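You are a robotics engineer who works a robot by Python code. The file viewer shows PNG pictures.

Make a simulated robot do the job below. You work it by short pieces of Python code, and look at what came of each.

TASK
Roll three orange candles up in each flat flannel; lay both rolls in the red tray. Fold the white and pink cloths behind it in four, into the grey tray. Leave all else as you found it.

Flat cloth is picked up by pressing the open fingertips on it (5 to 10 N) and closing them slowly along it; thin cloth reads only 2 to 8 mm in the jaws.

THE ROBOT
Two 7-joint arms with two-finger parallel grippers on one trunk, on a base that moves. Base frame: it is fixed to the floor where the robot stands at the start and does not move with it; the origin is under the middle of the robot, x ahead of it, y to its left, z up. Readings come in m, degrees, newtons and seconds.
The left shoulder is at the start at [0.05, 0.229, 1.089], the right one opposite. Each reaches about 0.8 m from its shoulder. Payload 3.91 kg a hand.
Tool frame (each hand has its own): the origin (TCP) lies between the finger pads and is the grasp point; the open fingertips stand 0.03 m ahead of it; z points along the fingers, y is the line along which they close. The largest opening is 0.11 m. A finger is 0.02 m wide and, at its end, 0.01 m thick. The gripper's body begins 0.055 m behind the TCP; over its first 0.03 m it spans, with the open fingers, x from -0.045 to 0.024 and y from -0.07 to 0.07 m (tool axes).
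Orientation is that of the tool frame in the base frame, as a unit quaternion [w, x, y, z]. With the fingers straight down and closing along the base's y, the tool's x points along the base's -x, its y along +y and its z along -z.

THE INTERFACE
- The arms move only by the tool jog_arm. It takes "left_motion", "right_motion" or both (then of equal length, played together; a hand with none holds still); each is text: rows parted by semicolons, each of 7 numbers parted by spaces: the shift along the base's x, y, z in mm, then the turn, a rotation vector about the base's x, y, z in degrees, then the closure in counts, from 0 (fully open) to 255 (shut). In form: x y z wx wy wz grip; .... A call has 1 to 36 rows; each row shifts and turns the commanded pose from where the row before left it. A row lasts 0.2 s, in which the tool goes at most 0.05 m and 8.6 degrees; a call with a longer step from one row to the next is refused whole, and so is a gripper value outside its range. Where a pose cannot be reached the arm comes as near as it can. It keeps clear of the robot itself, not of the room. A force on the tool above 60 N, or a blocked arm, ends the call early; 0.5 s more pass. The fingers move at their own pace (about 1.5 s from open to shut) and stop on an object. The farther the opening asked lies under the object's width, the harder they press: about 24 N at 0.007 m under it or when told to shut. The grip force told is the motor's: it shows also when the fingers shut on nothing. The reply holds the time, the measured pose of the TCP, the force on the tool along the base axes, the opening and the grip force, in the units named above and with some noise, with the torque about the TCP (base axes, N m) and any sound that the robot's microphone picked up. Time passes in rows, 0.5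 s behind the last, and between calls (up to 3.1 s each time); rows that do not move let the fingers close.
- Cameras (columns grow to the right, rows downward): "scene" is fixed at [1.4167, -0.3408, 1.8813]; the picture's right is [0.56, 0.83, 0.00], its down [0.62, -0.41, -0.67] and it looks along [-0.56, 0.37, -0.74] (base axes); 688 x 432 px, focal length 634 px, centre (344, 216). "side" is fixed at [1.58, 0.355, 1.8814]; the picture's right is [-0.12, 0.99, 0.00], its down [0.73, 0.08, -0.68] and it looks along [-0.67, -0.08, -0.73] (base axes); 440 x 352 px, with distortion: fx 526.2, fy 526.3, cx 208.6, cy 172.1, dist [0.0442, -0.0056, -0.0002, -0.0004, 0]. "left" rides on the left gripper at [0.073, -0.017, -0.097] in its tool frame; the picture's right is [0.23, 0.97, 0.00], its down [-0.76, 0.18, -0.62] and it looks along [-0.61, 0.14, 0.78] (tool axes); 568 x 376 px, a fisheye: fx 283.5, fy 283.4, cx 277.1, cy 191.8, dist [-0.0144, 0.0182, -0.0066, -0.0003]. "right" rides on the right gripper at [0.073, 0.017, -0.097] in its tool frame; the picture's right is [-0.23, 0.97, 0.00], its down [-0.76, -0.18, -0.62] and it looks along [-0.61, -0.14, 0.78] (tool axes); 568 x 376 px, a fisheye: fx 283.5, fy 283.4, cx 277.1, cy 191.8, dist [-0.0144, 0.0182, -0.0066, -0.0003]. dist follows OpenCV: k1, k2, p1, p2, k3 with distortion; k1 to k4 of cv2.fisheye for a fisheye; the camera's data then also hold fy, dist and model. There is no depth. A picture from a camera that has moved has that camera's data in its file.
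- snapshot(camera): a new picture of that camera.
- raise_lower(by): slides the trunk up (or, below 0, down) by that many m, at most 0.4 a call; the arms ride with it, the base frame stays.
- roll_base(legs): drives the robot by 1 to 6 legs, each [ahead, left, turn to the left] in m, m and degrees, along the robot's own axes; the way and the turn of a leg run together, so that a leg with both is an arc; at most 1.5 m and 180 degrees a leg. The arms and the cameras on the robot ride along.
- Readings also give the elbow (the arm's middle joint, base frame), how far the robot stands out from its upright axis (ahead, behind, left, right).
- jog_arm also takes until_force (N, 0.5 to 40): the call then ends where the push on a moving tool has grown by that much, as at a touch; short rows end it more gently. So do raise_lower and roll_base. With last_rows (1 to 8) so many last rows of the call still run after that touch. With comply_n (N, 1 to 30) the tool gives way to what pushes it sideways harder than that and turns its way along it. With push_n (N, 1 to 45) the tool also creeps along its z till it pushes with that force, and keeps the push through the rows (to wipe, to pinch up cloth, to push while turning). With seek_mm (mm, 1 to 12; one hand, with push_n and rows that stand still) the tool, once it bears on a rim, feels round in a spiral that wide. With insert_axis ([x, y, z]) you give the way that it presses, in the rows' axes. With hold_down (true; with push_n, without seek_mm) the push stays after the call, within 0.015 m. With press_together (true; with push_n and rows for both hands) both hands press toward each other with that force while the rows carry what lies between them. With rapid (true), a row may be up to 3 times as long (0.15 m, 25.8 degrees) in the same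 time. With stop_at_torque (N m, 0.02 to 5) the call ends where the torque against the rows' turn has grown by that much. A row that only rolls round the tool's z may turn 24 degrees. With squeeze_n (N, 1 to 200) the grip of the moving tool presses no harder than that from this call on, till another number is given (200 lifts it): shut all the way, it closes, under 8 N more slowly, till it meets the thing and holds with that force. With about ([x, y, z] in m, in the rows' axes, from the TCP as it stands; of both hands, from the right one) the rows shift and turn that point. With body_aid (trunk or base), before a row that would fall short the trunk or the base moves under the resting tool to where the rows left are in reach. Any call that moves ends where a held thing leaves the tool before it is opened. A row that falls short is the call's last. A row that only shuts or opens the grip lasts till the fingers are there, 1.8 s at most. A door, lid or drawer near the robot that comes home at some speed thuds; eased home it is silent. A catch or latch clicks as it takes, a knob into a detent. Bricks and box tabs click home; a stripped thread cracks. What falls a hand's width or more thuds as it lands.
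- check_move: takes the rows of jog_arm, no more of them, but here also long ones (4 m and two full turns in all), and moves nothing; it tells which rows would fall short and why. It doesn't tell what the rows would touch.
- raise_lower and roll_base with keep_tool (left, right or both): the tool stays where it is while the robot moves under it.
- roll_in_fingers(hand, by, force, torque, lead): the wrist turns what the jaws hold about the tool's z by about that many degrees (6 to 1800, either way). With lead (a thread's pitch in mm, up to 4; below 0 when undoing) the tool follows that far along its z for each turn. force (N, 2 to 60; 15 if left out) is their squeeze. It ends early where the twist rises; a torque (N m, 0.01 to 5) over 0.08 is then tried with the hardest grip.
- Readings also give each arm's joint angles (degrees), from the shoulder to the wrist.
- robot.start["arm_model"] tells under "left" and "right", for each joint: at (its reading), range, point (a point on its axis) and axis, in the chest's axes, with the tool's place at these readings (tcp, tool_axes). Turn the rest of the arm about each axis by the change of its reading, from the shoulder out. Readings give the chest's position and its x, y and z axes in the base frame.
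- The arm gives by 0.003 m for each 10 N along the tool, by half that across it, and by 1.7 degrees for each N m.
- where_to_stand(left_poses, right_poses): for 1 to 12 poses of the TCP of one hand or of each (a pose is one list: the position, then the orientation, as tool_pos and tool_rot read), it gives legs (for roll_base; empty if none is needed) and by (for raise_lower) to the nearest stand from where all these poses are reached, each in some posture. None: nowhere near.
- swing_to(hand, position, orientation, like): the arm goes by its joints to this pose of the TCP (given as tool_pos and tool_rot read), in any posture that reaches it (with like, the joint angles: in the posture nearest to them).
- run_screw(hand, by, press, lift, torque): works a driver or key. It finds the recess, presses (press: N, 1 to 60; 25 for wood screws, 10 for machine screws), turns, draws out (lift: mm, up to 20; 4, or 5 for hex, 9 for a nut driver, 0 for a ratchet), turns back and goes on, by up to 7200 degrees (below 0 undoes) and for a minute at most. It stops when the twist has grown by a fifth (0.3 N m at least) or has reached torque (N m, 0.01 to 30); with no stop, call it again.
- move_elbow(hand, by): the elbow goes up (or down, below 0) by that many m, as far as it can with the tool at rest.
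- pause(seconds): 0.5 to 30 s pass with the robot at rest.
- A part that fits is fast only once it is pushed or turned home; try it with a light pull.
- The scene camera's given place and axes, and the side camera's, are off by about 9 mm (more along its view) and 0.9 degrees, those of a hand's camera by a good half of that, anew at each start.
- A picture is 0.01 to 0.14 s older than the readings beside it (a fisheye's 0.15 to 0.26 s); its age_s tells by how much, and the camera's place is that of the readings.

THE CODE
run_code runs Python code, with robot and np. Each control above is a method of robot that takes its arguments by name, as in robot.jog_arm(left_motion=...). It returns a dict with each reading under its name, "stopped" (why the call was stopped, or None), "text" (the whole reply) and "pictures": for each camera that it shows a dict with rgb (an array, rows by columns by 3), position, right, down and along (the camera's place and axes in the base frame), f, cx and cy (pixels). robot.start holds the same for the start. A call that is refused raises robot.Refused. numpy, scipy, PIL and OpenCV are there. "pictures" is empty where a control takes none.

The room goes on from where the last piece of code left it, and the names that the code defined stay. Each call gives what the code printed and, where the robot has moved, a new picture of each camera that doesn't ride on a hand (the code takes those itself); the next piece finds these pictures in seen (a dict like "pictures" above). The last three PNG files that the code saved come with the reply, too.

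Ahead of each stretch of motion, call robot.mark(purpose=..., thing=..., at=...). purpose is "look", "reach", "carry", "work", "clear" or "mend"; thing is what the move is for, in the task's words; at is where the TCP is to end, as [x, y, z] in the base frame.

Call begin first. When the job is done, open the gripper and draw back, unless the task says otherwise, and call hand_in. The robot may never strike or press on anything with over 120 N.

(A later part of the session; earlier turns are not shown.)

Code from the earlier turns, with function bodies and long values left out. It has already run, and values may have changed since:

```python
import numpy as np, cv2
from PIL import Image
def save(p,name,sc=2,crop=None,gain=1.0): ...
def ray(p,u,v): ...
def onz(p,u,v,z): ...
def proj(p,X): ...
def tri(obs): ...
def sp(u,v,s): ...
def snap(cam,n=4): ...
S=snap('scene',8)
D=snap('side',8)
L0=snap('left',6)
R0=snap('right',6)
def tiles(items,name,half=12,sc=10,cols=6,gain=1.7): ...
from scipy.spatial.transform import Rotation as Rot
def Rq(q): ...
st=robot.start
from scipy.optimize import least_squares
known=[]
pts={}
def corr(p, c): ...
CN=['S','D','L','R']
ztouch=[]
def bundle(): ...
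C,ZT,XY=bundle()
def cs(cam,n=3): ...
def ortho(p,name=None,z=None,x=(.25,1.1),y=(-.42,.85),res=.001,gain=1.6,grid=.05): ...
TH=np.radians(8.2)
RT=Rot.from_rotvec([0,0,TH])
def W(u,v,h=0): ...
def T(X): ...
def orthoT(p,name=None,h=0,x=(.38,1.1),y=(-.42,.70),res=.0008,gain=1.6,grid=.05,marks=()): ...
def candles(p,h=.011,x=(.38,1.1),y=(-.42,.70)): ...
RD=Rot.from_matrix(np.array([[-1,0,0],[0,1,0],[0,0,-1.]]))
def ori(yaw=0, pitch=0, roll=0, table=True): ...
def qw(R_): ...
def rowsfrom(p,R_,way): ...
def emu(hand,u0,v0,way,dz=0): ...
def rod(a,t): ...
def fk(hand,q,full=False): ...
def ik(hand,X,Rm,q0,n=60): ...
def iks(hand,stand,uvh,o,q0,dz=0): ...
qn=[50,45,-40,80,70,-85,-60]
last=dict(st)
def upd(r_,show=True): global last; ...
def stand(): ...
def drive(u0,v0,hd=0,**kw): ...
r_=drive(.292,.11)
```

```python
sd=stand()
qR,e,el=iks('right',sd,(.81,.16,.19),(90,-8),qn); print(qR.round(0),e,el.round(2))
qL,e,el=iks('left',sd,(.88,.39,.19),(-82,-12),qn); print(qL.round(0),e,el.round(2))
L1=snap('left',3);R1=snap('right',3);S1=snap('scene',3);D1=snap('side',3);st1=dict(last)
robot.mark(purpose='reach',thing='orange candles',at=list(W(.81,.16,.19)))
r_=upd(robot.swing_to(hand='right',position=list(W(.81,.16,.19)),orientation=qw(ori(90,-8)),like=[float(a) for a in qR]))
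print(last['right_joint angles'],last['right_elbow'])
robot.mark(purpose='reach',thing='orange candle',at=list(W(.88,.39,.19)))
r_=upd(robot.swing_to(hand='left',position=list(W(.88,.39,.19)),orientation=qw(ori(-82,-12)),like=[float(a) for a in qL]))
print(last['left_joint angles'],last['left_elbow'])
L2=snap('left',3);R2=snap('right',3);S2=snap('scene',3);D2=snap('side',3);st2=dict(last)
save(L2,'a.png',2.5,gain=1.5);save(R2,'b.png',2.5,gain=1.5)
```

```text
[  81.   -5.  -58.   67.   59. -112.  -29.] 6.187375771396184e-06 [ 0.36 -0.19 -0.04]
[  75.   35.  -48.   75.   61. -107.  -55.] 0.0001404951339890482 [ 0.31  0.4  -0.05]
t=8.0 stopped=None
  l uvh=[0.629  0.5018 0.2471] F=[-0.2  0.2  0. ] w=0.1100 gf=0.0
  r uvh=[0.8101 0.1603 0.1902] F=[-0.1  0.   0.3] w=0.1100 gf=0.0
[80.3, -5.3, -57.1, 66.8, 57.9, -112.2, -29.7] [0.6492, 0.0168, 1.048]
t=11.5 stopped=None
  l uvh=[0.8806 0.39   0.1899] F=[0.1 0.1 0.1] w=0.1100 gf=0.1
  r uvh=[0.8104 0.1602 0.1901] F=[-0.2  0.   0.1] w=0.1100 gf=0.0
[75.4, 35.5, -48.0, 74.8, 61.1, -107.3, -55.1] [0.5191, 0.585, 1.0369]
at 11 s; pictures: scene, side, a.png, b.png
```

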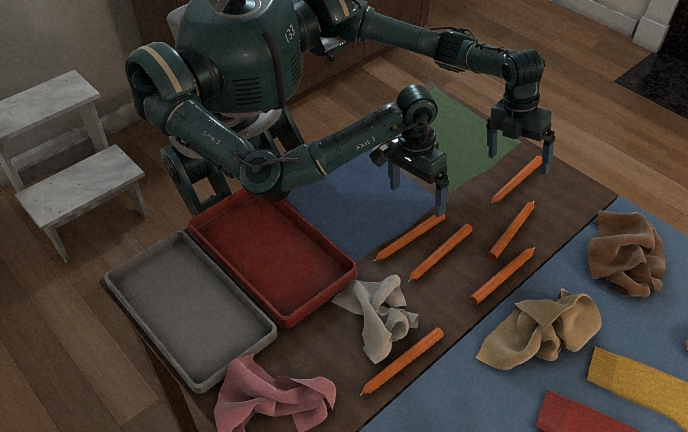

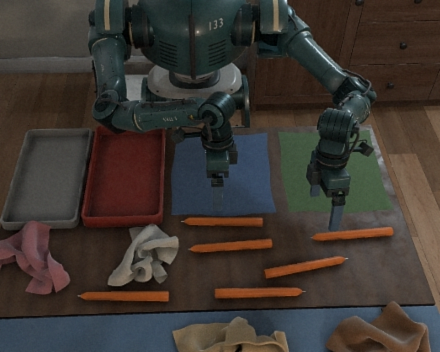

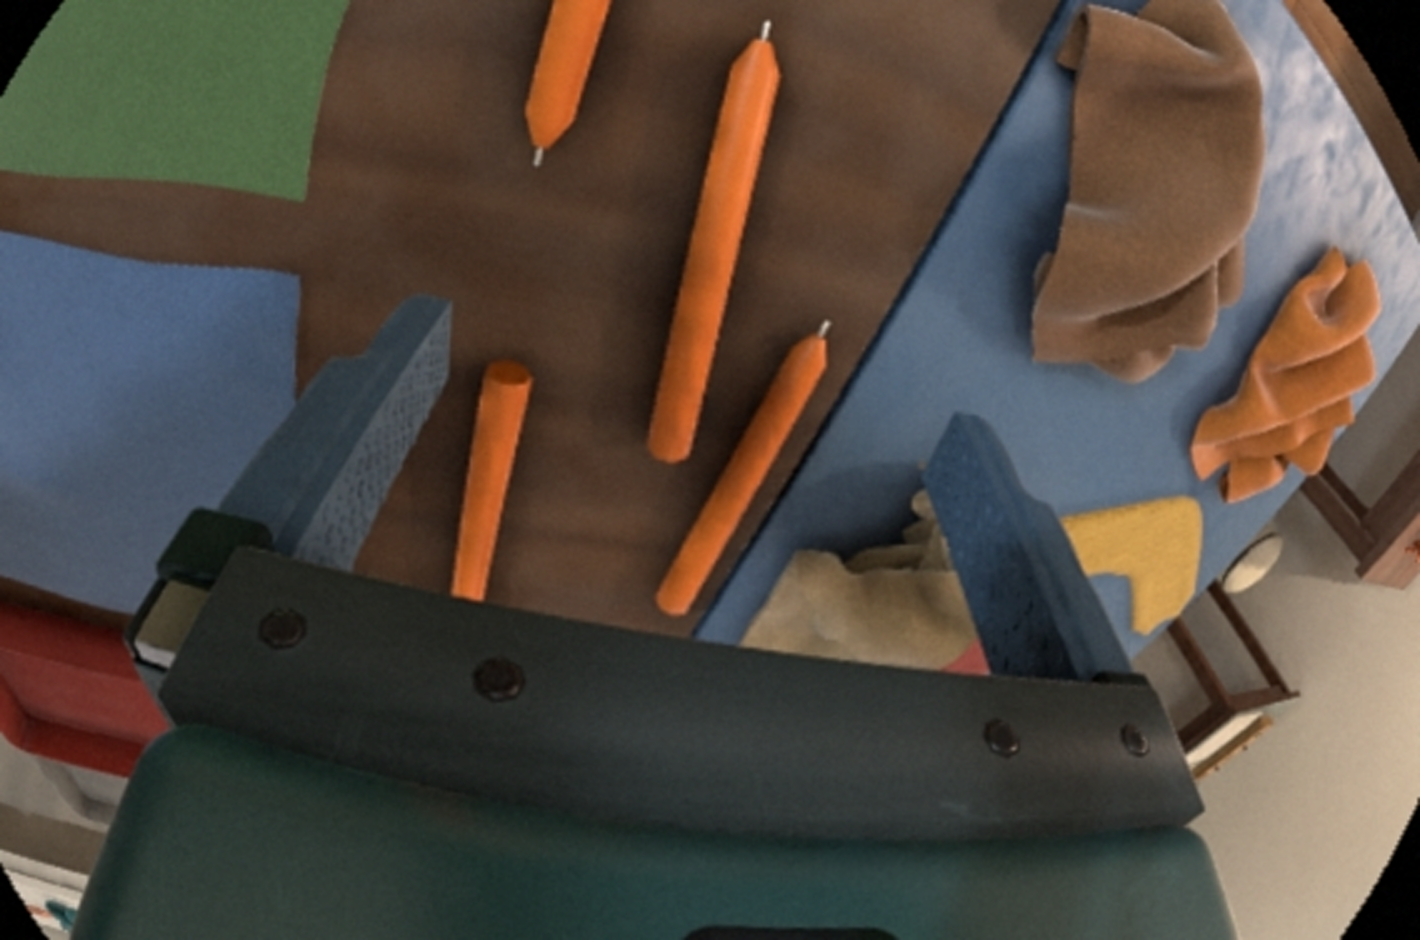

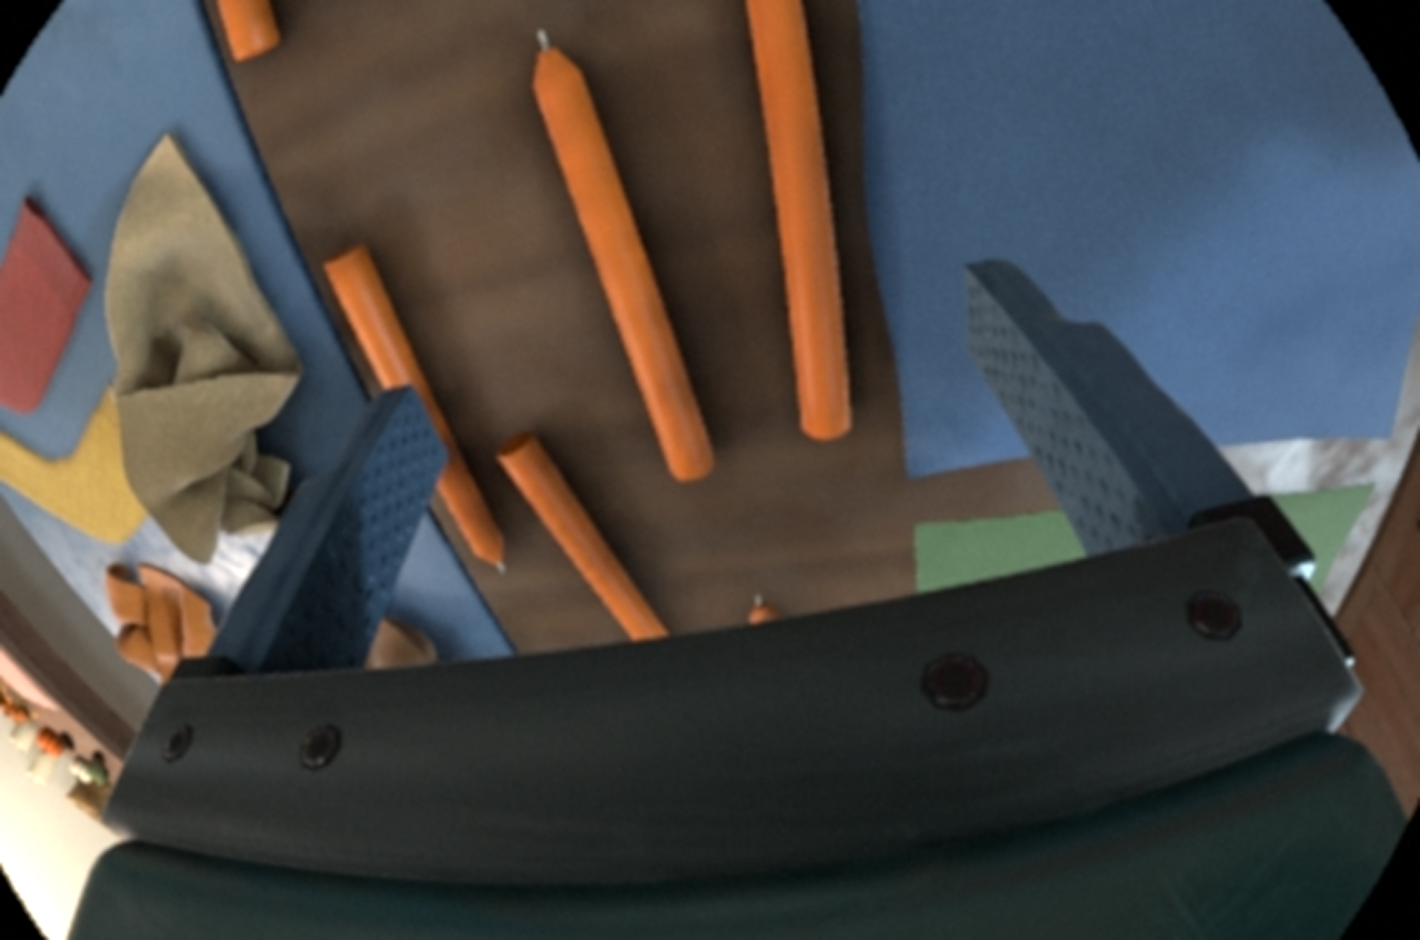

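```python
for k,uv in {'green fr':(305,201),'blue fl':(301,274),'w3':(537,165),'w4':(767,21),'w5':(828,322)}.items(): pts[k]['obs'].append(('L',L2,np.array(sp(*uv,2.5))))
for k,uv in {'green fr':(915,524),'blue fl':(908,478),'w2':(541,32),'w3':(758,595),'w5':(503,572),'blue nl':(1390,438),'green nr':(1375,484)}.items(): pts[k]['obs'].append(('R',R2,np.array(sp(*uv,2.5))))
C,ZT_new,XY=bundle()
def fingerlines(state,h):
    w=state[h+'_grip_width']/2; P=np.array(state[h+'_tool_pos']);R_=Rq(state[h+'_tool_rot']); segs=[]
    for s in(-1,1):
        c=[np.array([x,s*(w+y),.03]) for x,y in((-.01,0),(.01,0),(.01,.01),(-.01,.01))]
        for i in range(4):
            segs.append((c[i],c[(i+1)%4])); segs.append((c[i],c[i]-[0,0,.025]))
    return [(P+R_.apply(a),P+R_.apply(b)) for a,b in segs]
def view(p,name=None,sc=2.5,crop=None,gain=1.6,state=None,hands=('left','right'),marks=(),ticks=False):
    im=p['rgb']; x0=y0=0
    if crop: x0,y0=max(crop[0],0),max(crop[1],0); im=im[y0:crop[3],x0:crop[2]]
    im=cv2.resize(np.clip(im*gain,0,255).astype(np.uint8),None,fx=sc,fy=sc,interpolation=cv2.INTER_CUBIC)
    f=lambda X:tuple(int(round(a)) for a in (proj(p,X)[0]-[x0,y0]+.5)*sc-.5)
    if state:
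        for h in hands:
            for a,b in fingerlines(state,h): cv2.line(im,f(a),f(b),(255,255,0),1)
    for i,m in enumerate(marks):
        cv2.drawMarker(im,f(m),(0,255,255),cv2.MARKER_CROSS,12,1); cv2.putText(im,str(i),(f(m)[0]+5,f(m)[1]-5),cv2.FONT_HERSHEY_SIMPLEX,.45,(0,255,255),1)
    if name: Image.fromarray(im).save(name)
    return im
mk=[np.r_[XY[k],ZT_new+pts[k]['h']] for k in XY]
a=view(corr(L2,C['L']),state=st2,hands=['left'],marks=mk,crop=(80,0,480,260),sc=3);b=view(corr(R2,C['R']),state=st2,hands=['right'],marks=mk,crop=(80,0,480,260),sc=3)
Image.fromarray(np.vstack([a,b])).save('a.png')
_=view(corr(S2,C['S']),'b.png',state=st2,marks=mk,crop=(350,80,600,300),sc=6,gain=2)
_=view(corr(D2,C['D']),'c.png',state=st2,marks=mk,crop=(160,120,400,300),sc=6,gain=2)
```

```text
cost 27.693867258451608 n 144 max 1.902980105783266 ztable 0.7936015860091918
S [ 2.4  0.5 -8. ] [-0.32  0.38  0.12]
D [-4.1 -0.9  4. ] [-0.15 -0.16  0.21]
L [-1.6 -3.1 -6.3] [ 0.1  -0.12 -0.12]
R [ 1.5 -3.3 10.3] [0.25 0.11 0.16]
at 11 s; pictures: a.png, b.png, c.png
```

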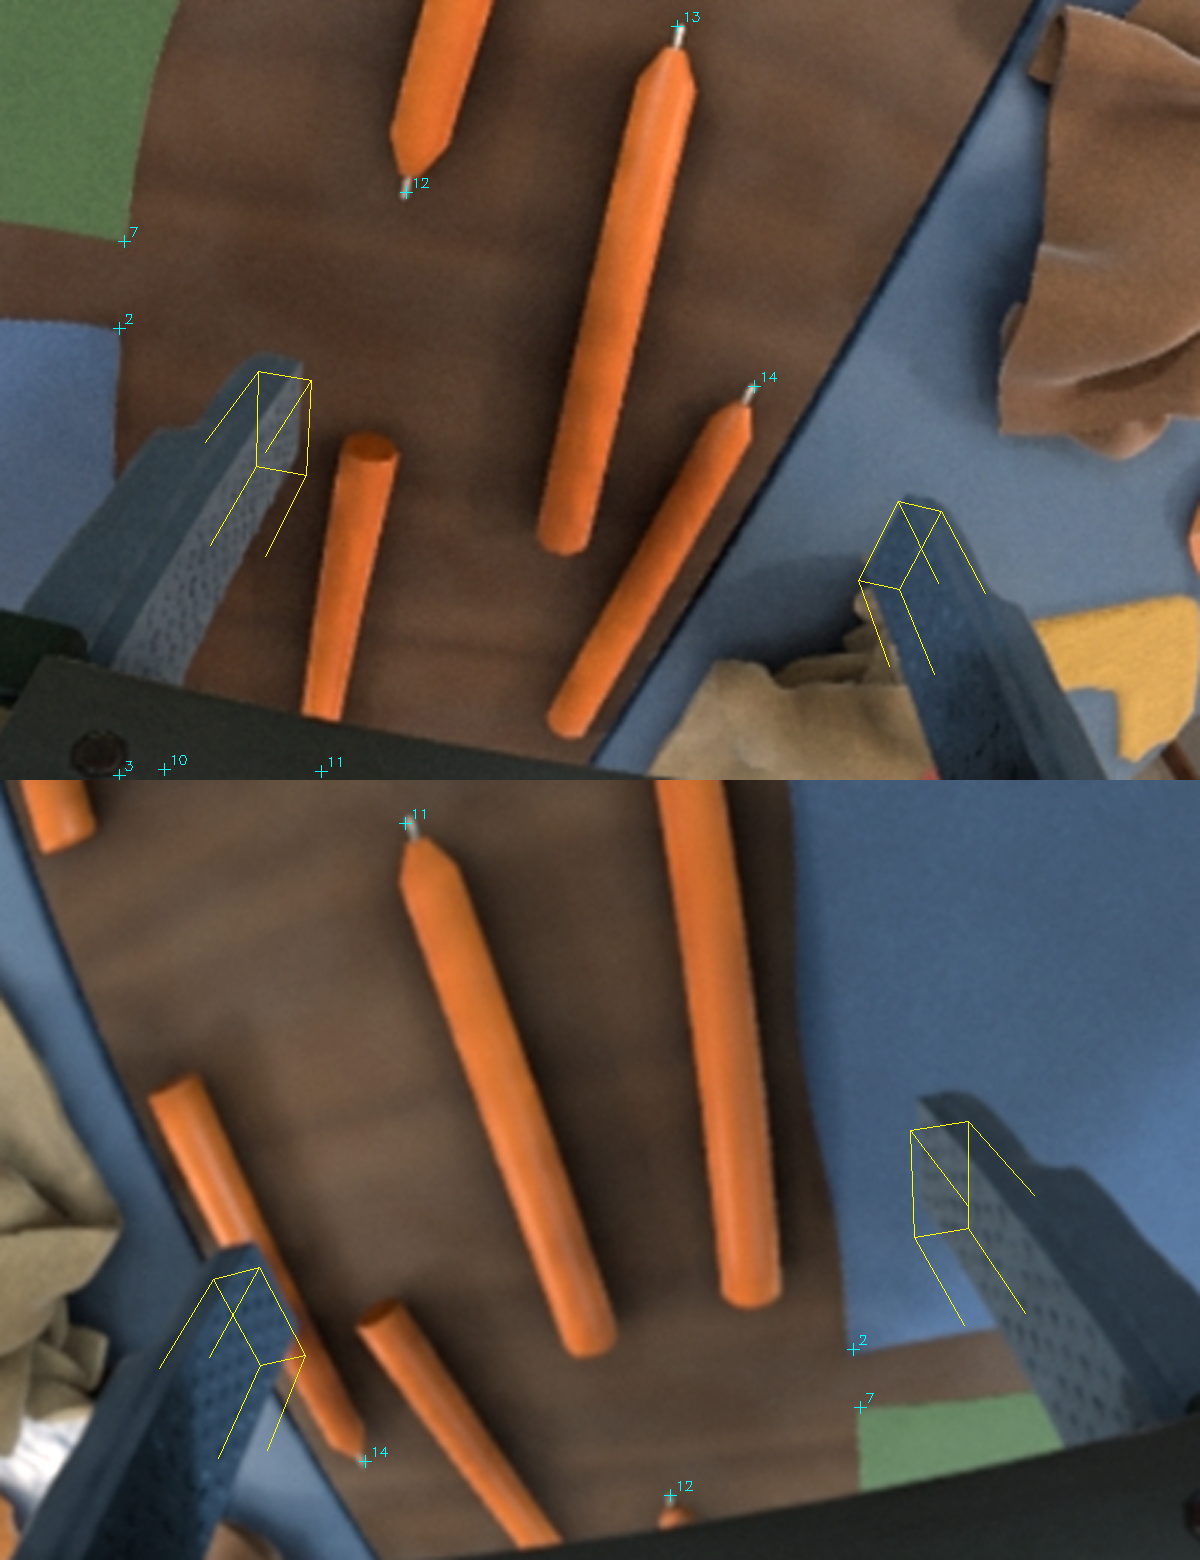

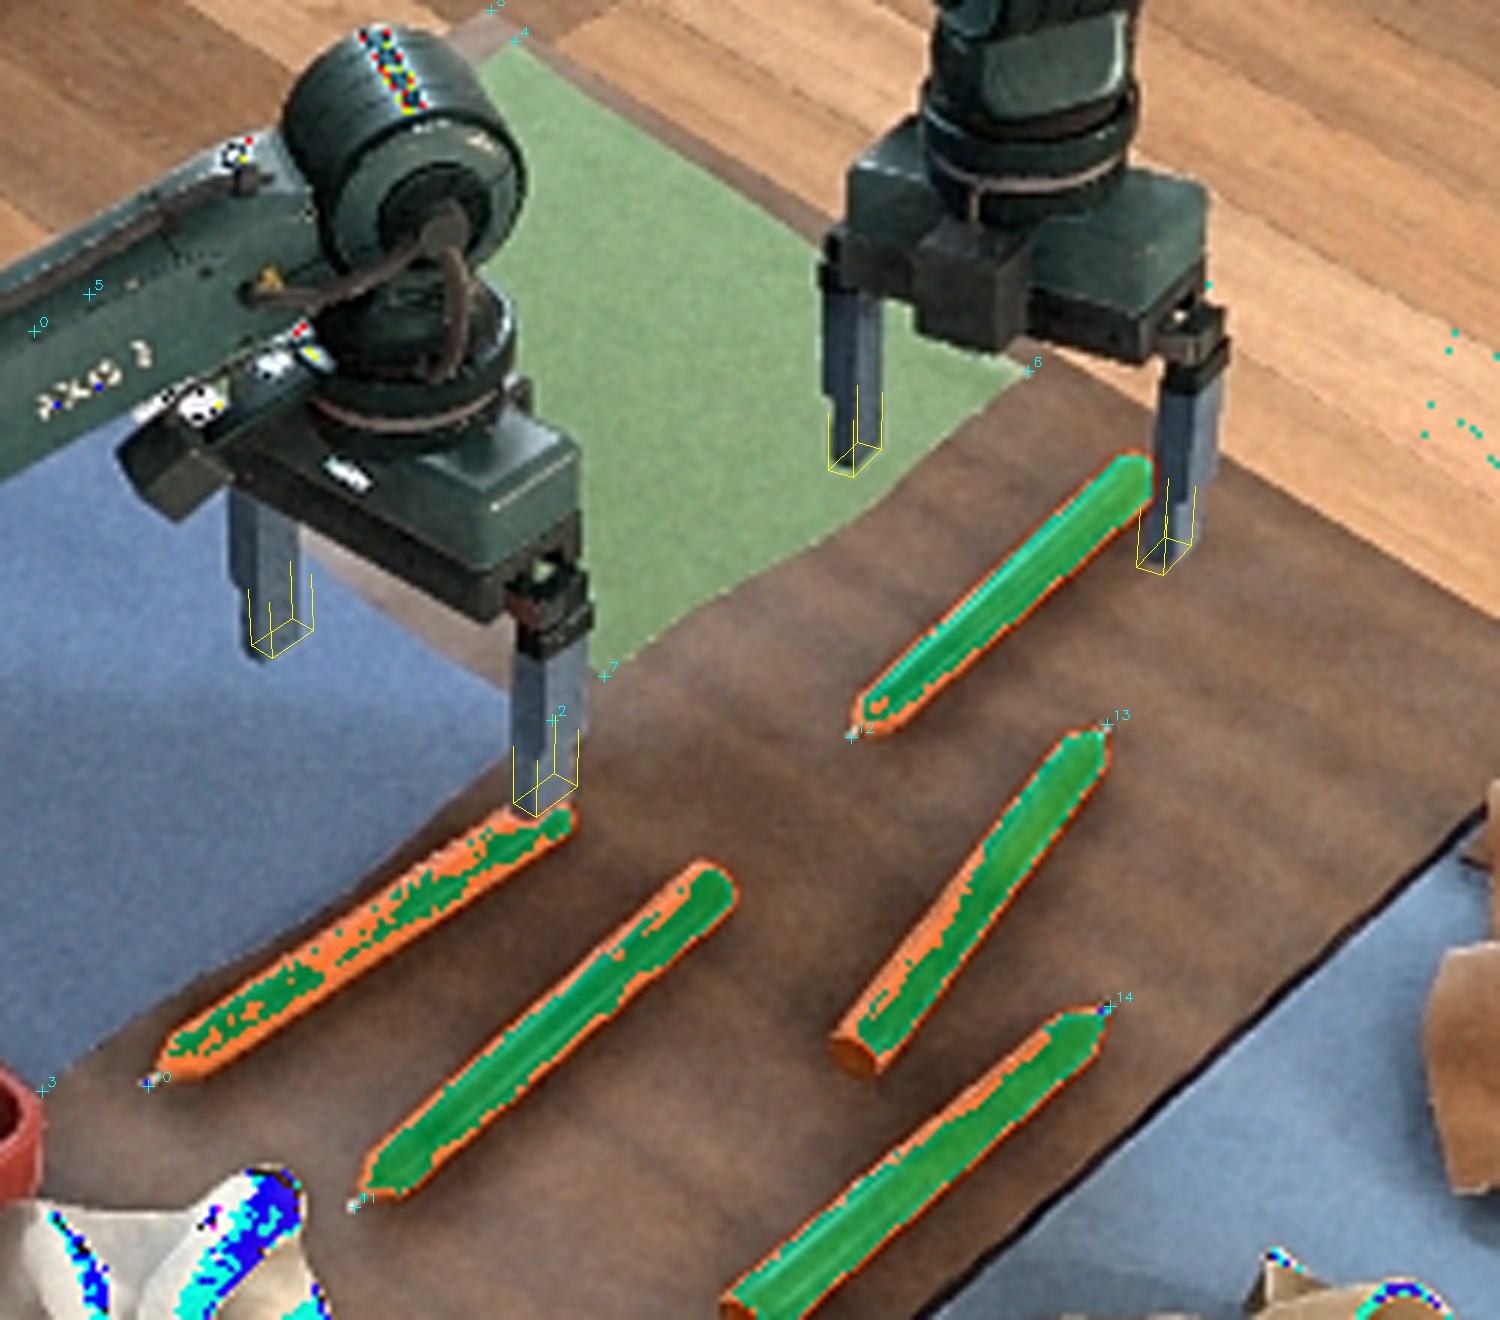

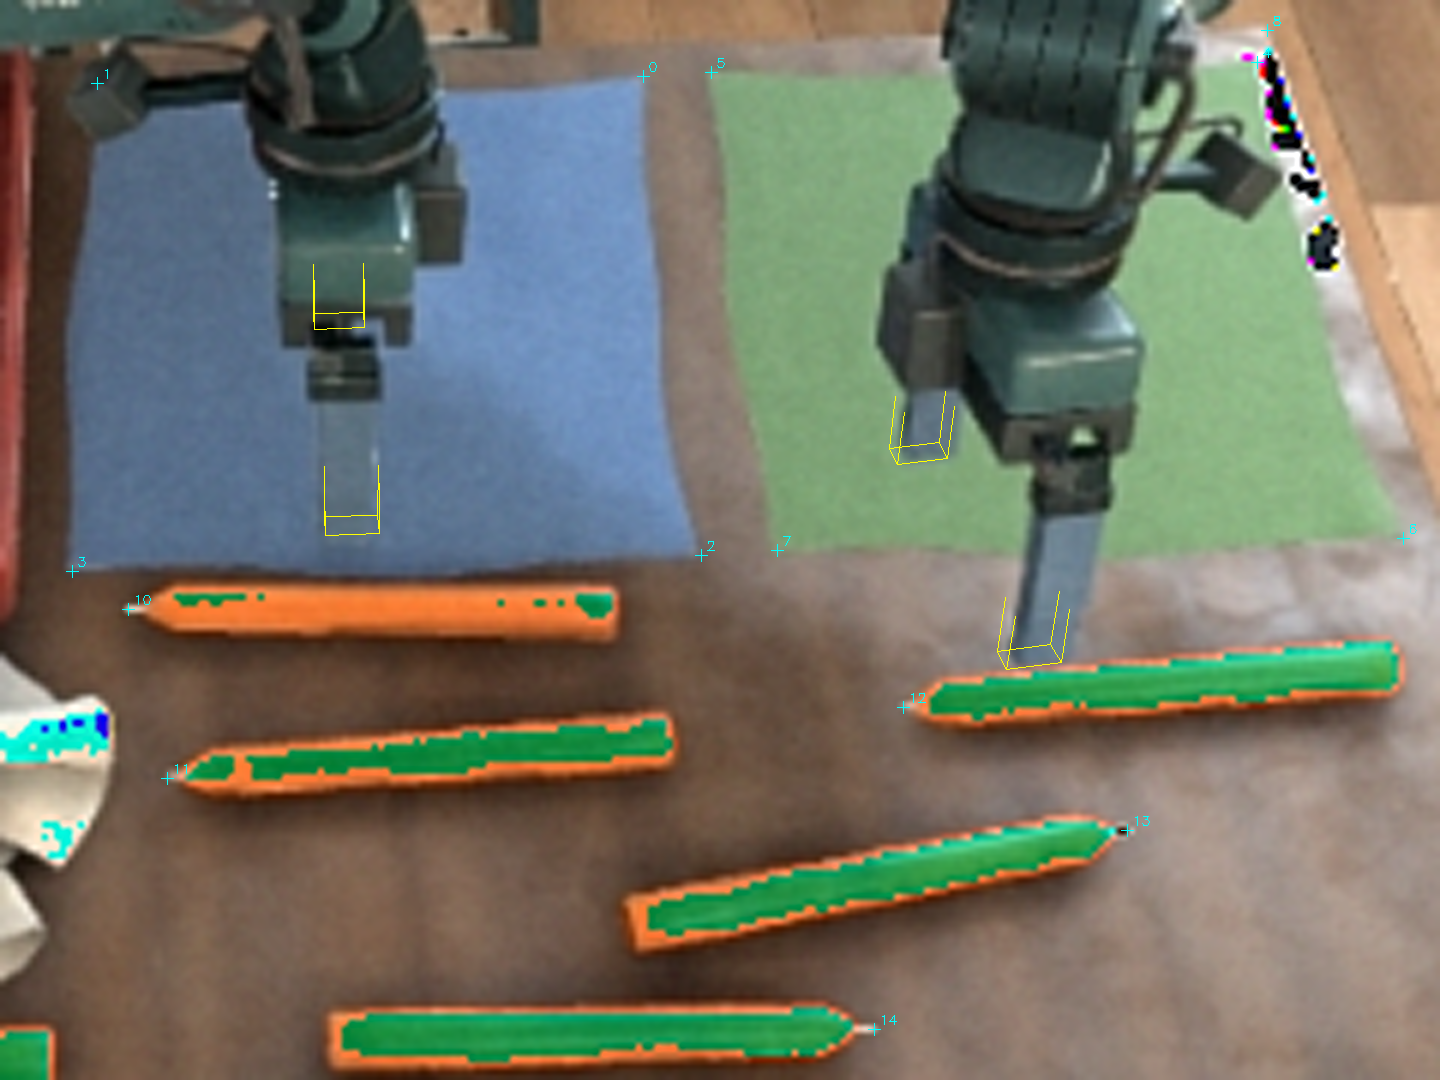

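```python
def tool2w(state,h,x): return np.array(state[h+'_tool_pos'])+Rq(state[h+'_tool_rot']).apply(x)
def uvc(x,y,crop,sc): return np.array([(x+.5)/sc-.5+crop[0],(y+.5)/sc-.5+crop[1]])
mount=[('L',L2,tool2w(st2,'left',x),uvc(*p,(80,0),3)) for x,p in(([.01,-.055,.03],(303,362)),([-.01,-.055,.03],(300,452)),([.01,.055,.03],(903,497)),([-.01,.055,.03],(865,572)))]
mount+=[('R',R2,tool2w(st2,'right',x),uvc(*p,(80,0),3)) for x,p in(([.01,.055,.03],(917,318)),([-.01,.055,.03],(923,415)),([.01,-.055,.03],(253,462)),([-.01,-.055,.03],(298,542)))]
kn2=[(n,X,uv,sg,'L0' if X[1]>.2 else 'R0') for n,X,uv,sg in known]
for n,h,x,d in(('S','right',[.01,.055,.03],(-10,5)),('S','right',[.01,-.065,.03],(3,2)),('S','left',[-.01,-.055,.03],(-5,-6)),('S','left',[-.01,.065,.03],(0,-5)),('D','right',[0,-.065,.03],(-2,-1)),('D','left',[0,-.055,.03],(3,-4)),('D','left',[0,.065,.03],(9,-5))):
    X=tool2w(st2,h,x); kn2.append((n,X,proj(corr(S if n=='S' else D,C[n]),X)[0]+np.array(d)/6,.8,h[0].upper()+'2'))
poseid={id(L0):'L0',id(R0):'R0',id(L2):'L2',id(R2):'R2'}
def bundle2():
    names=list(pts); PI=sorted(set(poseid.values())|set(k[4] for k in kn2)); npz=len(PI)
    x0=np.r_[np.zeros(24),0.794,np.concatenate([XY[k] for k in names]),np.zeros(6*npz)]; o0=25+2*len(names)
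    def f(x):
        C={n:x[6*i:6*i+6] for i,n in enumerate(CN)}; A={n:x[o0+6*i:o0+6*i+6] for i,n in enumerate(PI)}; res=[]
        for n in CN:
            k=1 if n in'SD' else .6
            res+=list(C[n][:3]/(np.array([.005,.005,.009])*k))+list(C[n][3:]/(np.radians(.55)*k))
        for n in PI: res+=list(A[n][:3]/.0025)+list(A[n][3:]/np.radians(.25))
        for z in ztouch: res.append((x[24]-z)/.002)
        for i,k in enumerate(names):
            X=np.r_[x[25+2*i:27+2*i],x[24]+pts[k]['h']]
            for n,p,uv in pts[k]['obs']:
                q=corr(p,C[n]); Xe=X
                if n in'LR':
                    a=A[poseid[id(p)]]; Xe=q['position']+Rot.from_rotvec(-a[3:]).apply(X-a[:3]-q['position'])
                res+=list((proj(q,Xe)[0]-uv)/(.5 if n in'SD' else .9))
        for n,X,uv,sg,pi in kn2: res+=list((proj(corr(S if n=='S' else D,C[n]),X+A[pi][:3])[0]-uv)/sg)
        for n,p,X,uv in mount: res+=list((proj(corr(p,C[n]),X)[0]-uv)/1.2)
        return np.array(res)
    o=least_squares(f,x0,x_scale=.01); x=o.x
    print('cost',o.cost,'n',len(o.fun),'max',np.abs(o.fun).max(),'ztable',x[24])
    C={n:x[6*i:6*i+6] for i,n in enumerate(CN)};A={n:x[o0+6*i:o0+6*i+6] for i,n in enumerate(PI)}
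    for n in CN: print(n,(C[n][:3]*1000).round(1),np.degrees(C[n][3:]).round(2))
    for n in PI: print(n,(RT.inv().apply(A[n][:3])*1000).round(1),np.degrees(A[n][3:]).round(2))
    return C,x[24],{k:x[25+2*i:27+2*i] for i,k in enumerate(names)},A
C,ZT_new,XY,AO=bundle2()
ZT=round(ZT_new,4)
for k in XY: print(k,T(np.r_[XY[k],ZT]).round(4))
Sc=corr(S,C['S']);Dc=corr(D,C['D'])
def _fix(fn):
    pass
a=orthoT(corr(R2,C['R']),h=.011,x=(.72,1.04),y=(.02,.62),res=.0005,grid=.02,gain=1.4);b=orthoT(corr(L2,C['L']),h=.011,x=(.72,1.04),y=(.02,.62),res=.0005,grid=.02,gain=1.4)
Image.fromarray(np.vstack([a,b])).save('a.png')
for p in(Sc,Dc):
    for c in candles(p): print(c)
```

```text
cost 50.74659902812864 n 198 max 2.655061600105171 ztable 0.7949663860333418
S [ 2.3 -0.4 -2.9] [-0.39  0.45  0.02]
D [-4.1 -2.8  8.3] [-0.27 -0.16  0.14]
L [-1.4 -1.2 -2.4] [ 0.05 -0.12 -0.45]
R [ 1.2  1.9 13.5] [0.34 0.14 0.15]
L0 [ 1.2 -0.   0.6] [-0.06 -0.12 -0.06]
L2 [-1.5  1.8  0.2] [ 0.21 -0.09  0.03]
R0 [ 0.3  0.8 -0.5] [ 0.21 -0.04 -0.22]
R2 [ 0.6 -1.9 -0.7] [-0.5  -0.18  0.26]
blue nl [0.4612 0.3236 0.    ]
blue nr [0.4575 0.0515 0.    ]
blue fl [0.7633 0.3181 0.    ]
blue fr [0.7632 0.0453 0.    ]
green nl [0.4608 0.6297 0.    ]
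green nr [0.4591 0.3575 0.    ]
green fl [0.7624 0.622  0.    ]
green fr [0.7613 0.3511 0.    ]
table nl [0.4353 0.6407 0.    ]
table fl [1.0302 0.6423 0.    ]
w1 [0.7916 0.0703 0.    ]
w2 [0.8775 0.0871 0.    ]
w3 [0.8513 0.3895 0.    ]
w4 [0.9132 0.4696 0.    ]
w5 [0.9988 0.356  0.    ]
w6 [ 0.9956 -0.1619  0.    ]
(array([ 1.0003, -0.0534]), -3.2, np.float64(0.202), np.float64(0.017))
(array([1.0014, 0.249 ]), 0.8, np.float64(0.196), np.float64(0.0163))
(array([0.9358, 0.3656]), 11.5, np.float64(0.194), np.float64(0.0148))
(array([0.8728, 0.1966]), 2.7, np.float64(0.204), np.float64(0.0157))
(array([0.8464, 0.5024]), 4.1, np.float64(0.211), np.float64(0.0153))
(array([0.7976, 0.1804]), -3.1, np.float64(0.203), np.float64(0.0164))
(array([ 0.999 , -0.0549]), -2.4, np.float64(0.197), np.float64(0.0201))
(array([1.0012, 0.2469]), -0.9, np.float64(0.196), np.float64(0.0171))
(array([0.9362, 0.3634]), 10.1, np.float64(0.194), np.float64(0.0164))
(array([0.8716, 0.1935]), 2.6, np.float64(0.196), np.float64(0.02))
(array([0.8462, 0.4967]), 3.3, np.float64(0.198), np.float64(0.0175))
(array([0.7958, 0.1762]), -2.7, np.float64(0.194), np.float64(0.0196))
at 11 s; pictures: a.png
```

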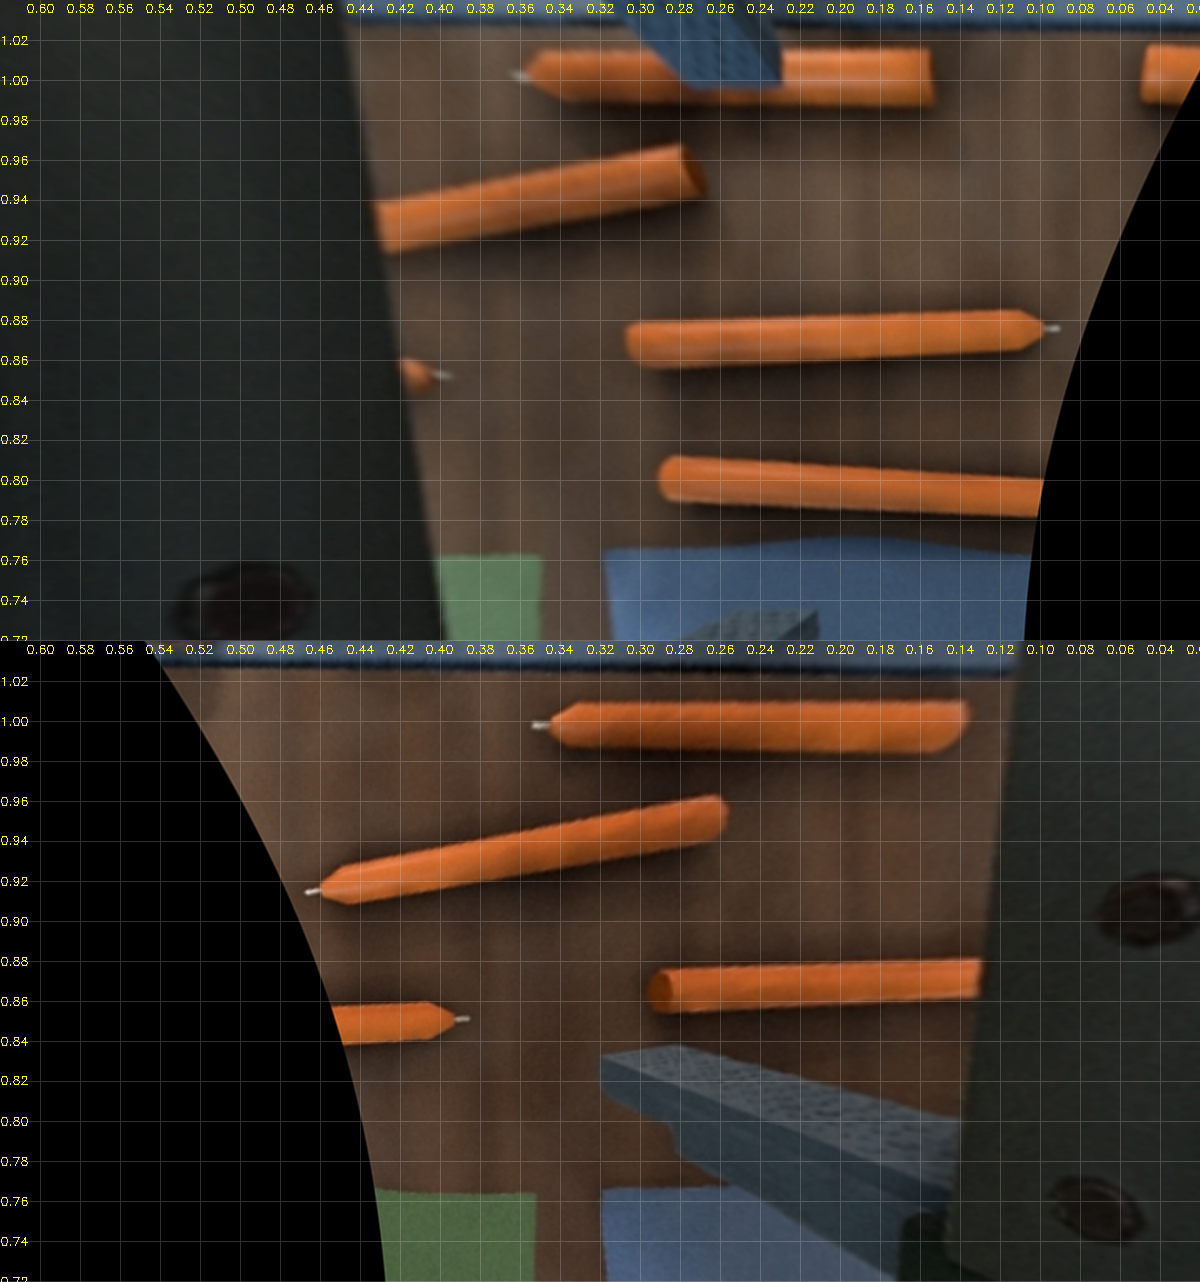

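```python
from scipy.interpolate import PchipInterpolator
GW={'left':.11,'right':.11}
def ypr(h,near=None):
    M=RT.inv()*Rq(last[h+'_tool_rot'])*RD.inv()
    p,r_,y=M.as_euler('YXZ',degrees=True); return np.array([y,p,r_])
def cur(h): return T(last[h+'_tool_pos'])
def tip2tcp(uvh,o,d=.03): return np.array(uvh,float)-ori(*o,table=False).apply([0,0,d])
def curtip(h): return cur(h)+ori(*ypr(h),table=False).apply([0,0,.03])
def cnt(w): return int(np.clip(round(255*(1-w/.11)),0,255))
def plan(ways,v=.2,wv=36,gv=.065,hold=0,ease=True):
    # ways: hand -> list of (tip uvh, (yaw,pitch,roll), width); None keeps the value
    A={}
    for h,wl in ways.items():
        rows=[np.r_[curtip(h),ypr(h),GW[h]]]
        for p,o,w in wl:
            b=rows[-1].copy()
            if p is not None: b[:3]=p
            if o is not None:
                b[3:6]=list(o)+[0]*(3-len(o))
            if w is not None: b[6]=w
            rows.append(b)
        A[h]=np.array(rows)
    n=len(next(iter(A.values()))); vv=np.broadcast_to(v,n-1)
    dt=np.max([np.maximum.reduce([np.linalg.norm(np.diff(a[:,:3],axis=0),axis=1)/vv,np.linalg.norm(np.diff(a[:,3:6],axis=0),axis=1)/wv,np.abs(np.diff(a[:,6]))/gv]) for a in A.values()],0)
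    t=np.r_[0,np.cumsum(np.maximum(dt,.05))]
    N=max(1,int(np.ceil(t[-1]/.2))+(1 if ease else 0))
    while True:
        wt=np.ones(N)
        if ease and N>=3: wt[0]=wt[-1]=.5
        ts=np.r_[0,np.cumsum(wt)]/wt.sum()*t[-1]; out={}; ok=True
        for h,a in A.items():
            s=PchipInterpolator(t,a)(ts); rows=[]
            Rs=[ori(*x[3:6]) for x in s]; Ps=[W(*tip2tcp(x[:3],x[3:6])) for x in s]
            for i in range(1,N+1):
                d=(Ps[i]-Ps[i-1])*1000; w=np.degrees((Rs[i]*Rs[i-1].inv()).as_rotvec())
                if np.linalg.norm(d)>49 or np.linalg.norm(w)>8.5: ok=False
                rows.append(' '.join('%.2f'%x for x in np.r_[d,w])+' %d'%cnt(s[i,6]))
            rows+=['0 0 0 0 0 0 %d'%cnt(a[-1,6])]*hold
            out[h]=rows
        if ok: return out,{h:a[-1,6] for h,a in A.items()}
        N+=1
def go(left=None,right=None,v=.2,wv=36,gv=.065,hold=0,ease=True,dry=False,check=True,show=True,**kw):
    ways={h:w for h,w in(('left',left),('right',right)) if w is not None}
    rows,gw=plan(ways,v,wv,gv,hold,ease); N=len(next(iter(rows.values())))
    if check or dry:
        c=robot.check_move(**{h+'_motion':'; '.join(r_[:36]) for h,r_ in rows.items()})
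        if dry or 'short' in c['text'] and 'would fall short' in c['text']:
            print(N,'rows:',c['text'])
            if dry: return
            if check!='warn': raise RuntimeError('would fall short')
    for i in range(0,N,36):
        r_=robot.jog_arm(**{h+'_motion':'; '.join(x[i:i+36]) for h,x in rows.items()},**kw)
        GW.update(gw); upd(r_,show)
        if r_['stopped']: break
    return r_
def mark(p,t,uvh): robot.mark(purpose=p,thing=t,at=[float(a) for a in W(uvh[0],uvh[1],uvh[2]+.03)])
def view(p,name=None,sc=2.5,crop=None,gain=1.6,state=None,hands=('left','right'),marks=()):
    im=p['rgb']; x0=y0=0
    if crop: x0,y0=max(crop[0],0),max(crop[1],0); im=im[y0:crop[3],x0:crop[2]]
    im=cv2.resize(np.clip(im*float(gain),0,255).astype(np.uint8),None,fx=sc,fy=sc,interpolation=cv2.INTER_CUBIC)
    f=lambda X:tuple(int(round(a)) for a in (proj(p,X)[0]-[x0,y0]+.5)*sc-.5)
    if state:
        for h in hands:
            for a,b in fingerlines(state,h): cv2.line(im,f(a),f(b),(255,255,0),1)
    for i,m in enumerate(marks):
        cv2.drawMarker(im,f(m),(0,255,255),cv2.MARKER_CROSS,12,1); cv2.putText(im,str(i),(f(m)[0]+5,f(m)[1]-5),cv2.FONT_HERSHEY_SIMPLEX,.45,(0,255,255),1)
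    if name: Image.fromarray(im).save(name)
    return im
print(ypr('left'),ypr('right'),curtip('right'))
go(right=[((.835,.188,.07),(90,0),.107),((.835,.188,.028),None,None)],dry=True)
mark('reach','orange candles',(.835,.188,.002))
go(right=[((.835,.188,.07),(90,0),.107),((.835,.188,.028),None,None)],v=[.2,.12])
p=cs('right'); _=view(p,'a.png',state=last,hands=['right'])
_=orthoT(p,'b.png',h=.010,x=(.74,.93),y=(.08,.32),res=.0003,grid=.01,marks=[(.835-.0535,.188),(.835+.0535,.188)])
```

```text
[-81.97215297 -12.00879653   0.30763485] [ 9.00122368e+01 -8.04906328e+00 -6.95072134e-03] [0.8146421  0.16024228 0.15949554]
5 rows: every row is in reach
t=13.0 stopped=None
  l uvh=[0.8805 0.3902 0.1889] F=[-0.1  0.3  0.2] w=0.1100 gf=0.1
  r uvh=[0.8349 0.1883 0.0579] F=[-0.1 -0.2  0.1] w=0.1070 gf=0.1
   right joints allow a turn about the tool's z of : [220.0, -130.0]
at 13 s; pictures: scene, side, a.png, b.png
```

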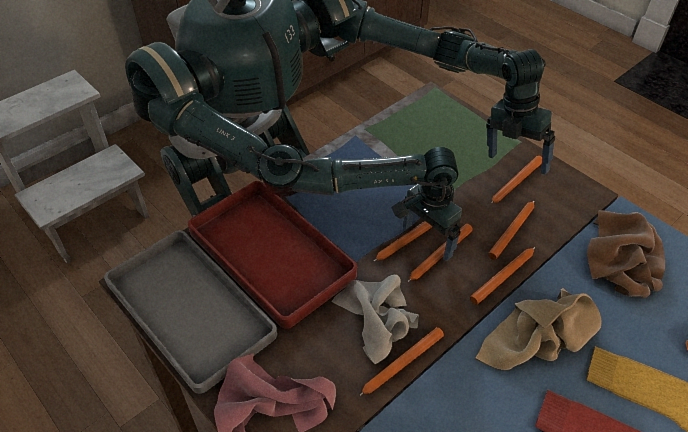

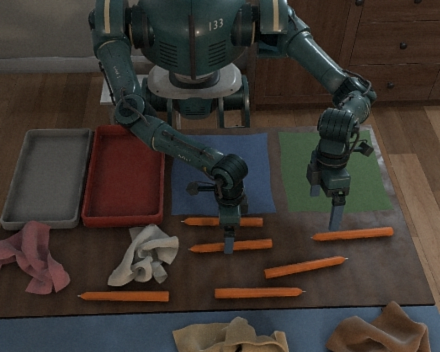

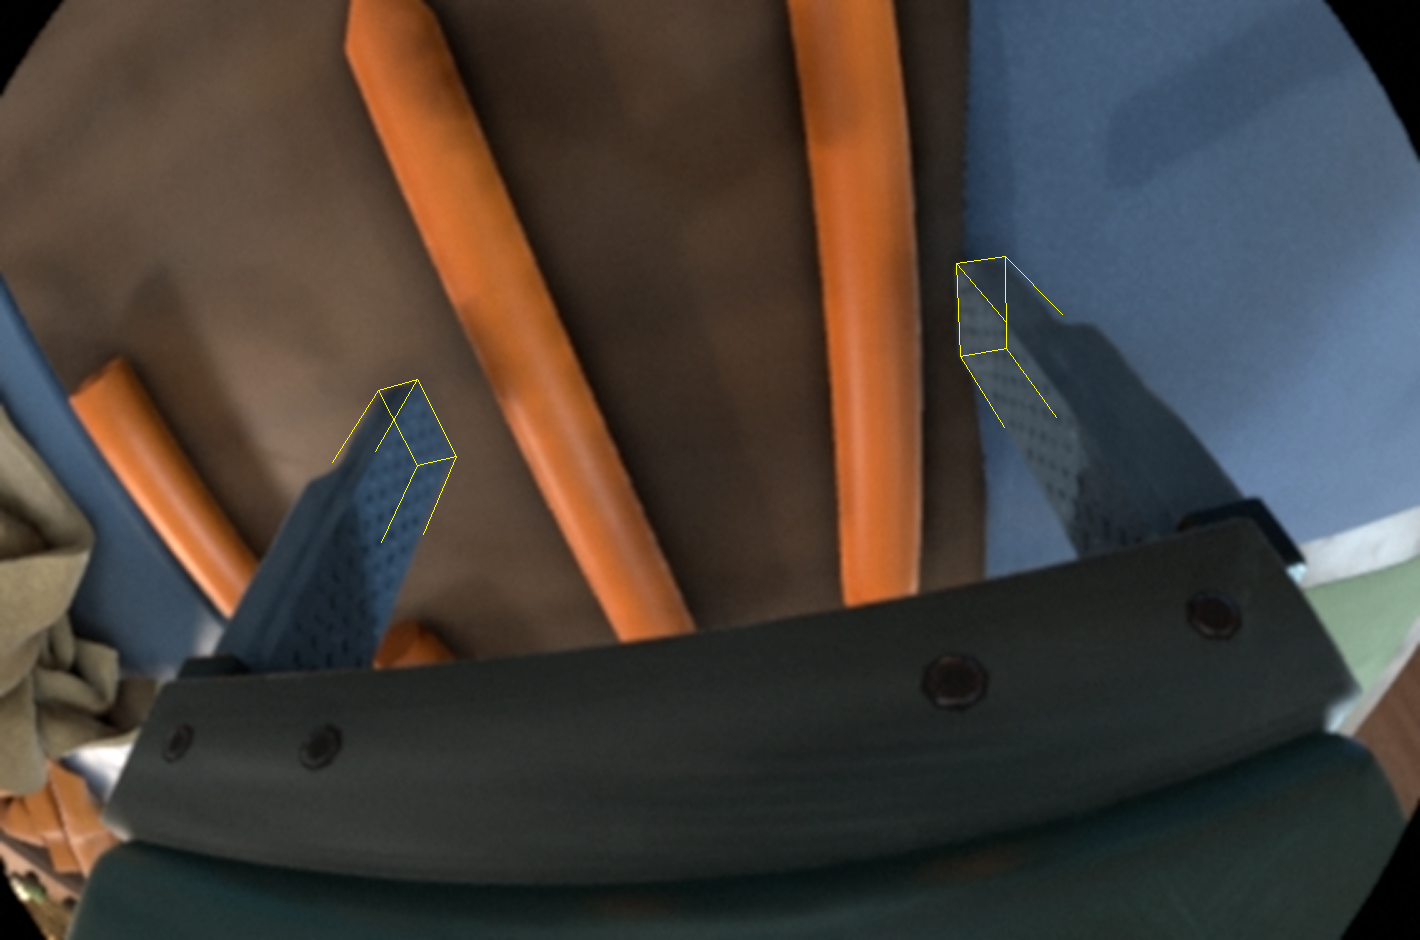

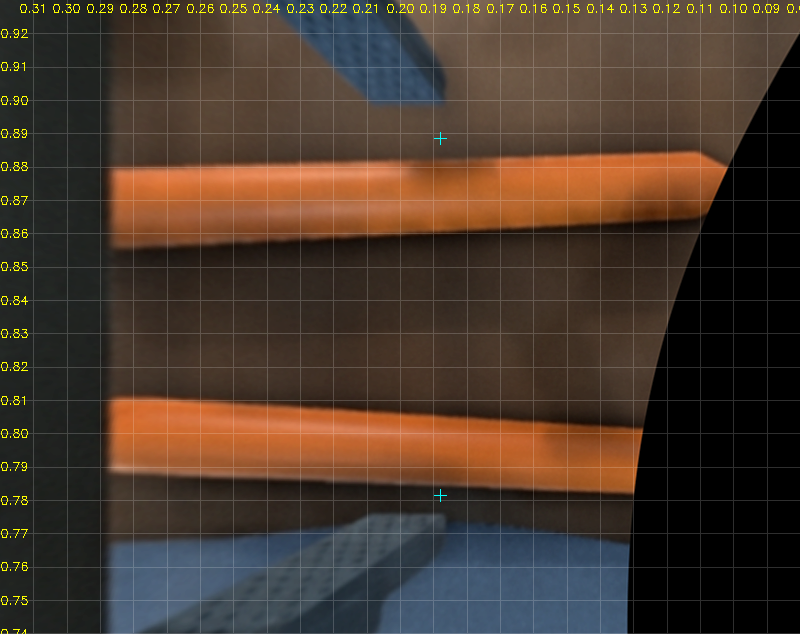

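```python
r_=go(right=[((.834,.188,.02),None,None),((.834,.188,-.006),None,None)],v=.025,until_force=3,ease=False)
print(r_['text'][:400]); print(curtip('right'))
```

```text
t=14.8 stopped=stopped in row 7 (right hand): the force on the tool changed by as much as was asked; the commanded pose now lies on the row's line, as far along as the tool got
  l uvh=[0.8803 0.3902 0.1889] F=[0.1 0.1 0.1] w=0.1100 gf=0.0
  r uvh=[0.8342 0.1879 0.0369] F=[ 0.  -0.3  0.8] w=0.1070 gf=0.1
   right joints allow a turn about the tool's z of : [220.0, -130.0]
   stopped in row 7 (right hand) : the force on the tool changed by as much as was asked; the commanded pose now lies on the row's line, as far along as the tool got
time_s: 14.8
left_tool_pos: [0.8156, 0.5118, 0.9839]
left_tool_rot: [0.073, 0.596, 0.796, 0.075]
left_force: [0.1, 0.1, 0.1]
left_ft_torque: [-0.02, 0.03, -0.02]
left_grip_width: 0.11
left_gripper_force: 0.0
left_joint angles: [75.4, 35.6, -47.9, 74.8, 61.2, -107.4, -55.0]
left_elbow: [0.519, 0.5849, 1.0359]
right_tool_pos: [0.7989, 0.305, 0.8319]
right_tool_rot: [0.001, 0.755, -0.655, -0.001]
rig
[0.83414938 0.18794163 0.00690012]
at 15 s; pictures: scene, side
```

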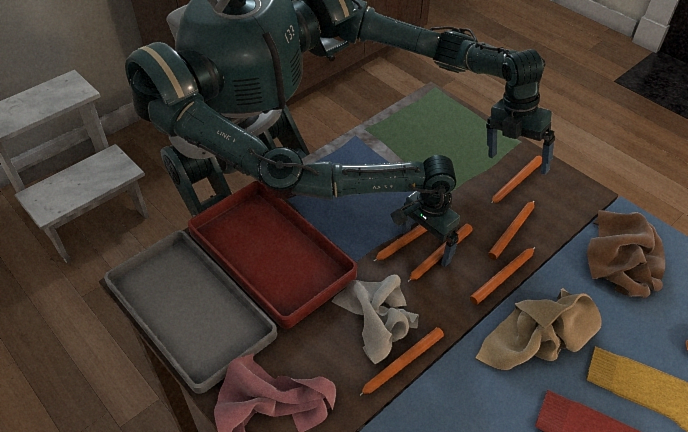

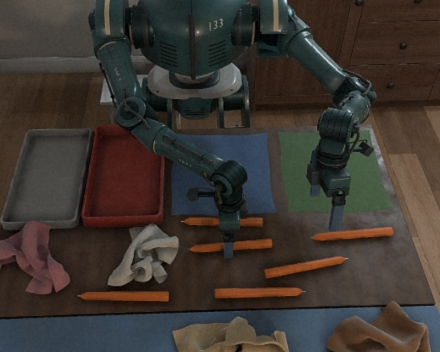

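```python
p=cs('right'); _=view(p,'a.png',state=None,crop=(100,60,460,280),sc=4,gain=2)
Sx=cs('scene',5);Dx=cs('side',5)
_=view(Sx,'b.png',state=last,hands=['right'],crop=(380,200,490,290),sc=12,gain=2)
_=view(Dx,'c.png',state=last,hands=['right'],crop=(190,205,280,275),sc=12,gain=2)
print(last['right_ft_torque'])
```

```text
[0.06, 0.05, 0.01]
at 15 s; pictures: a.png, b.png, c.png
```

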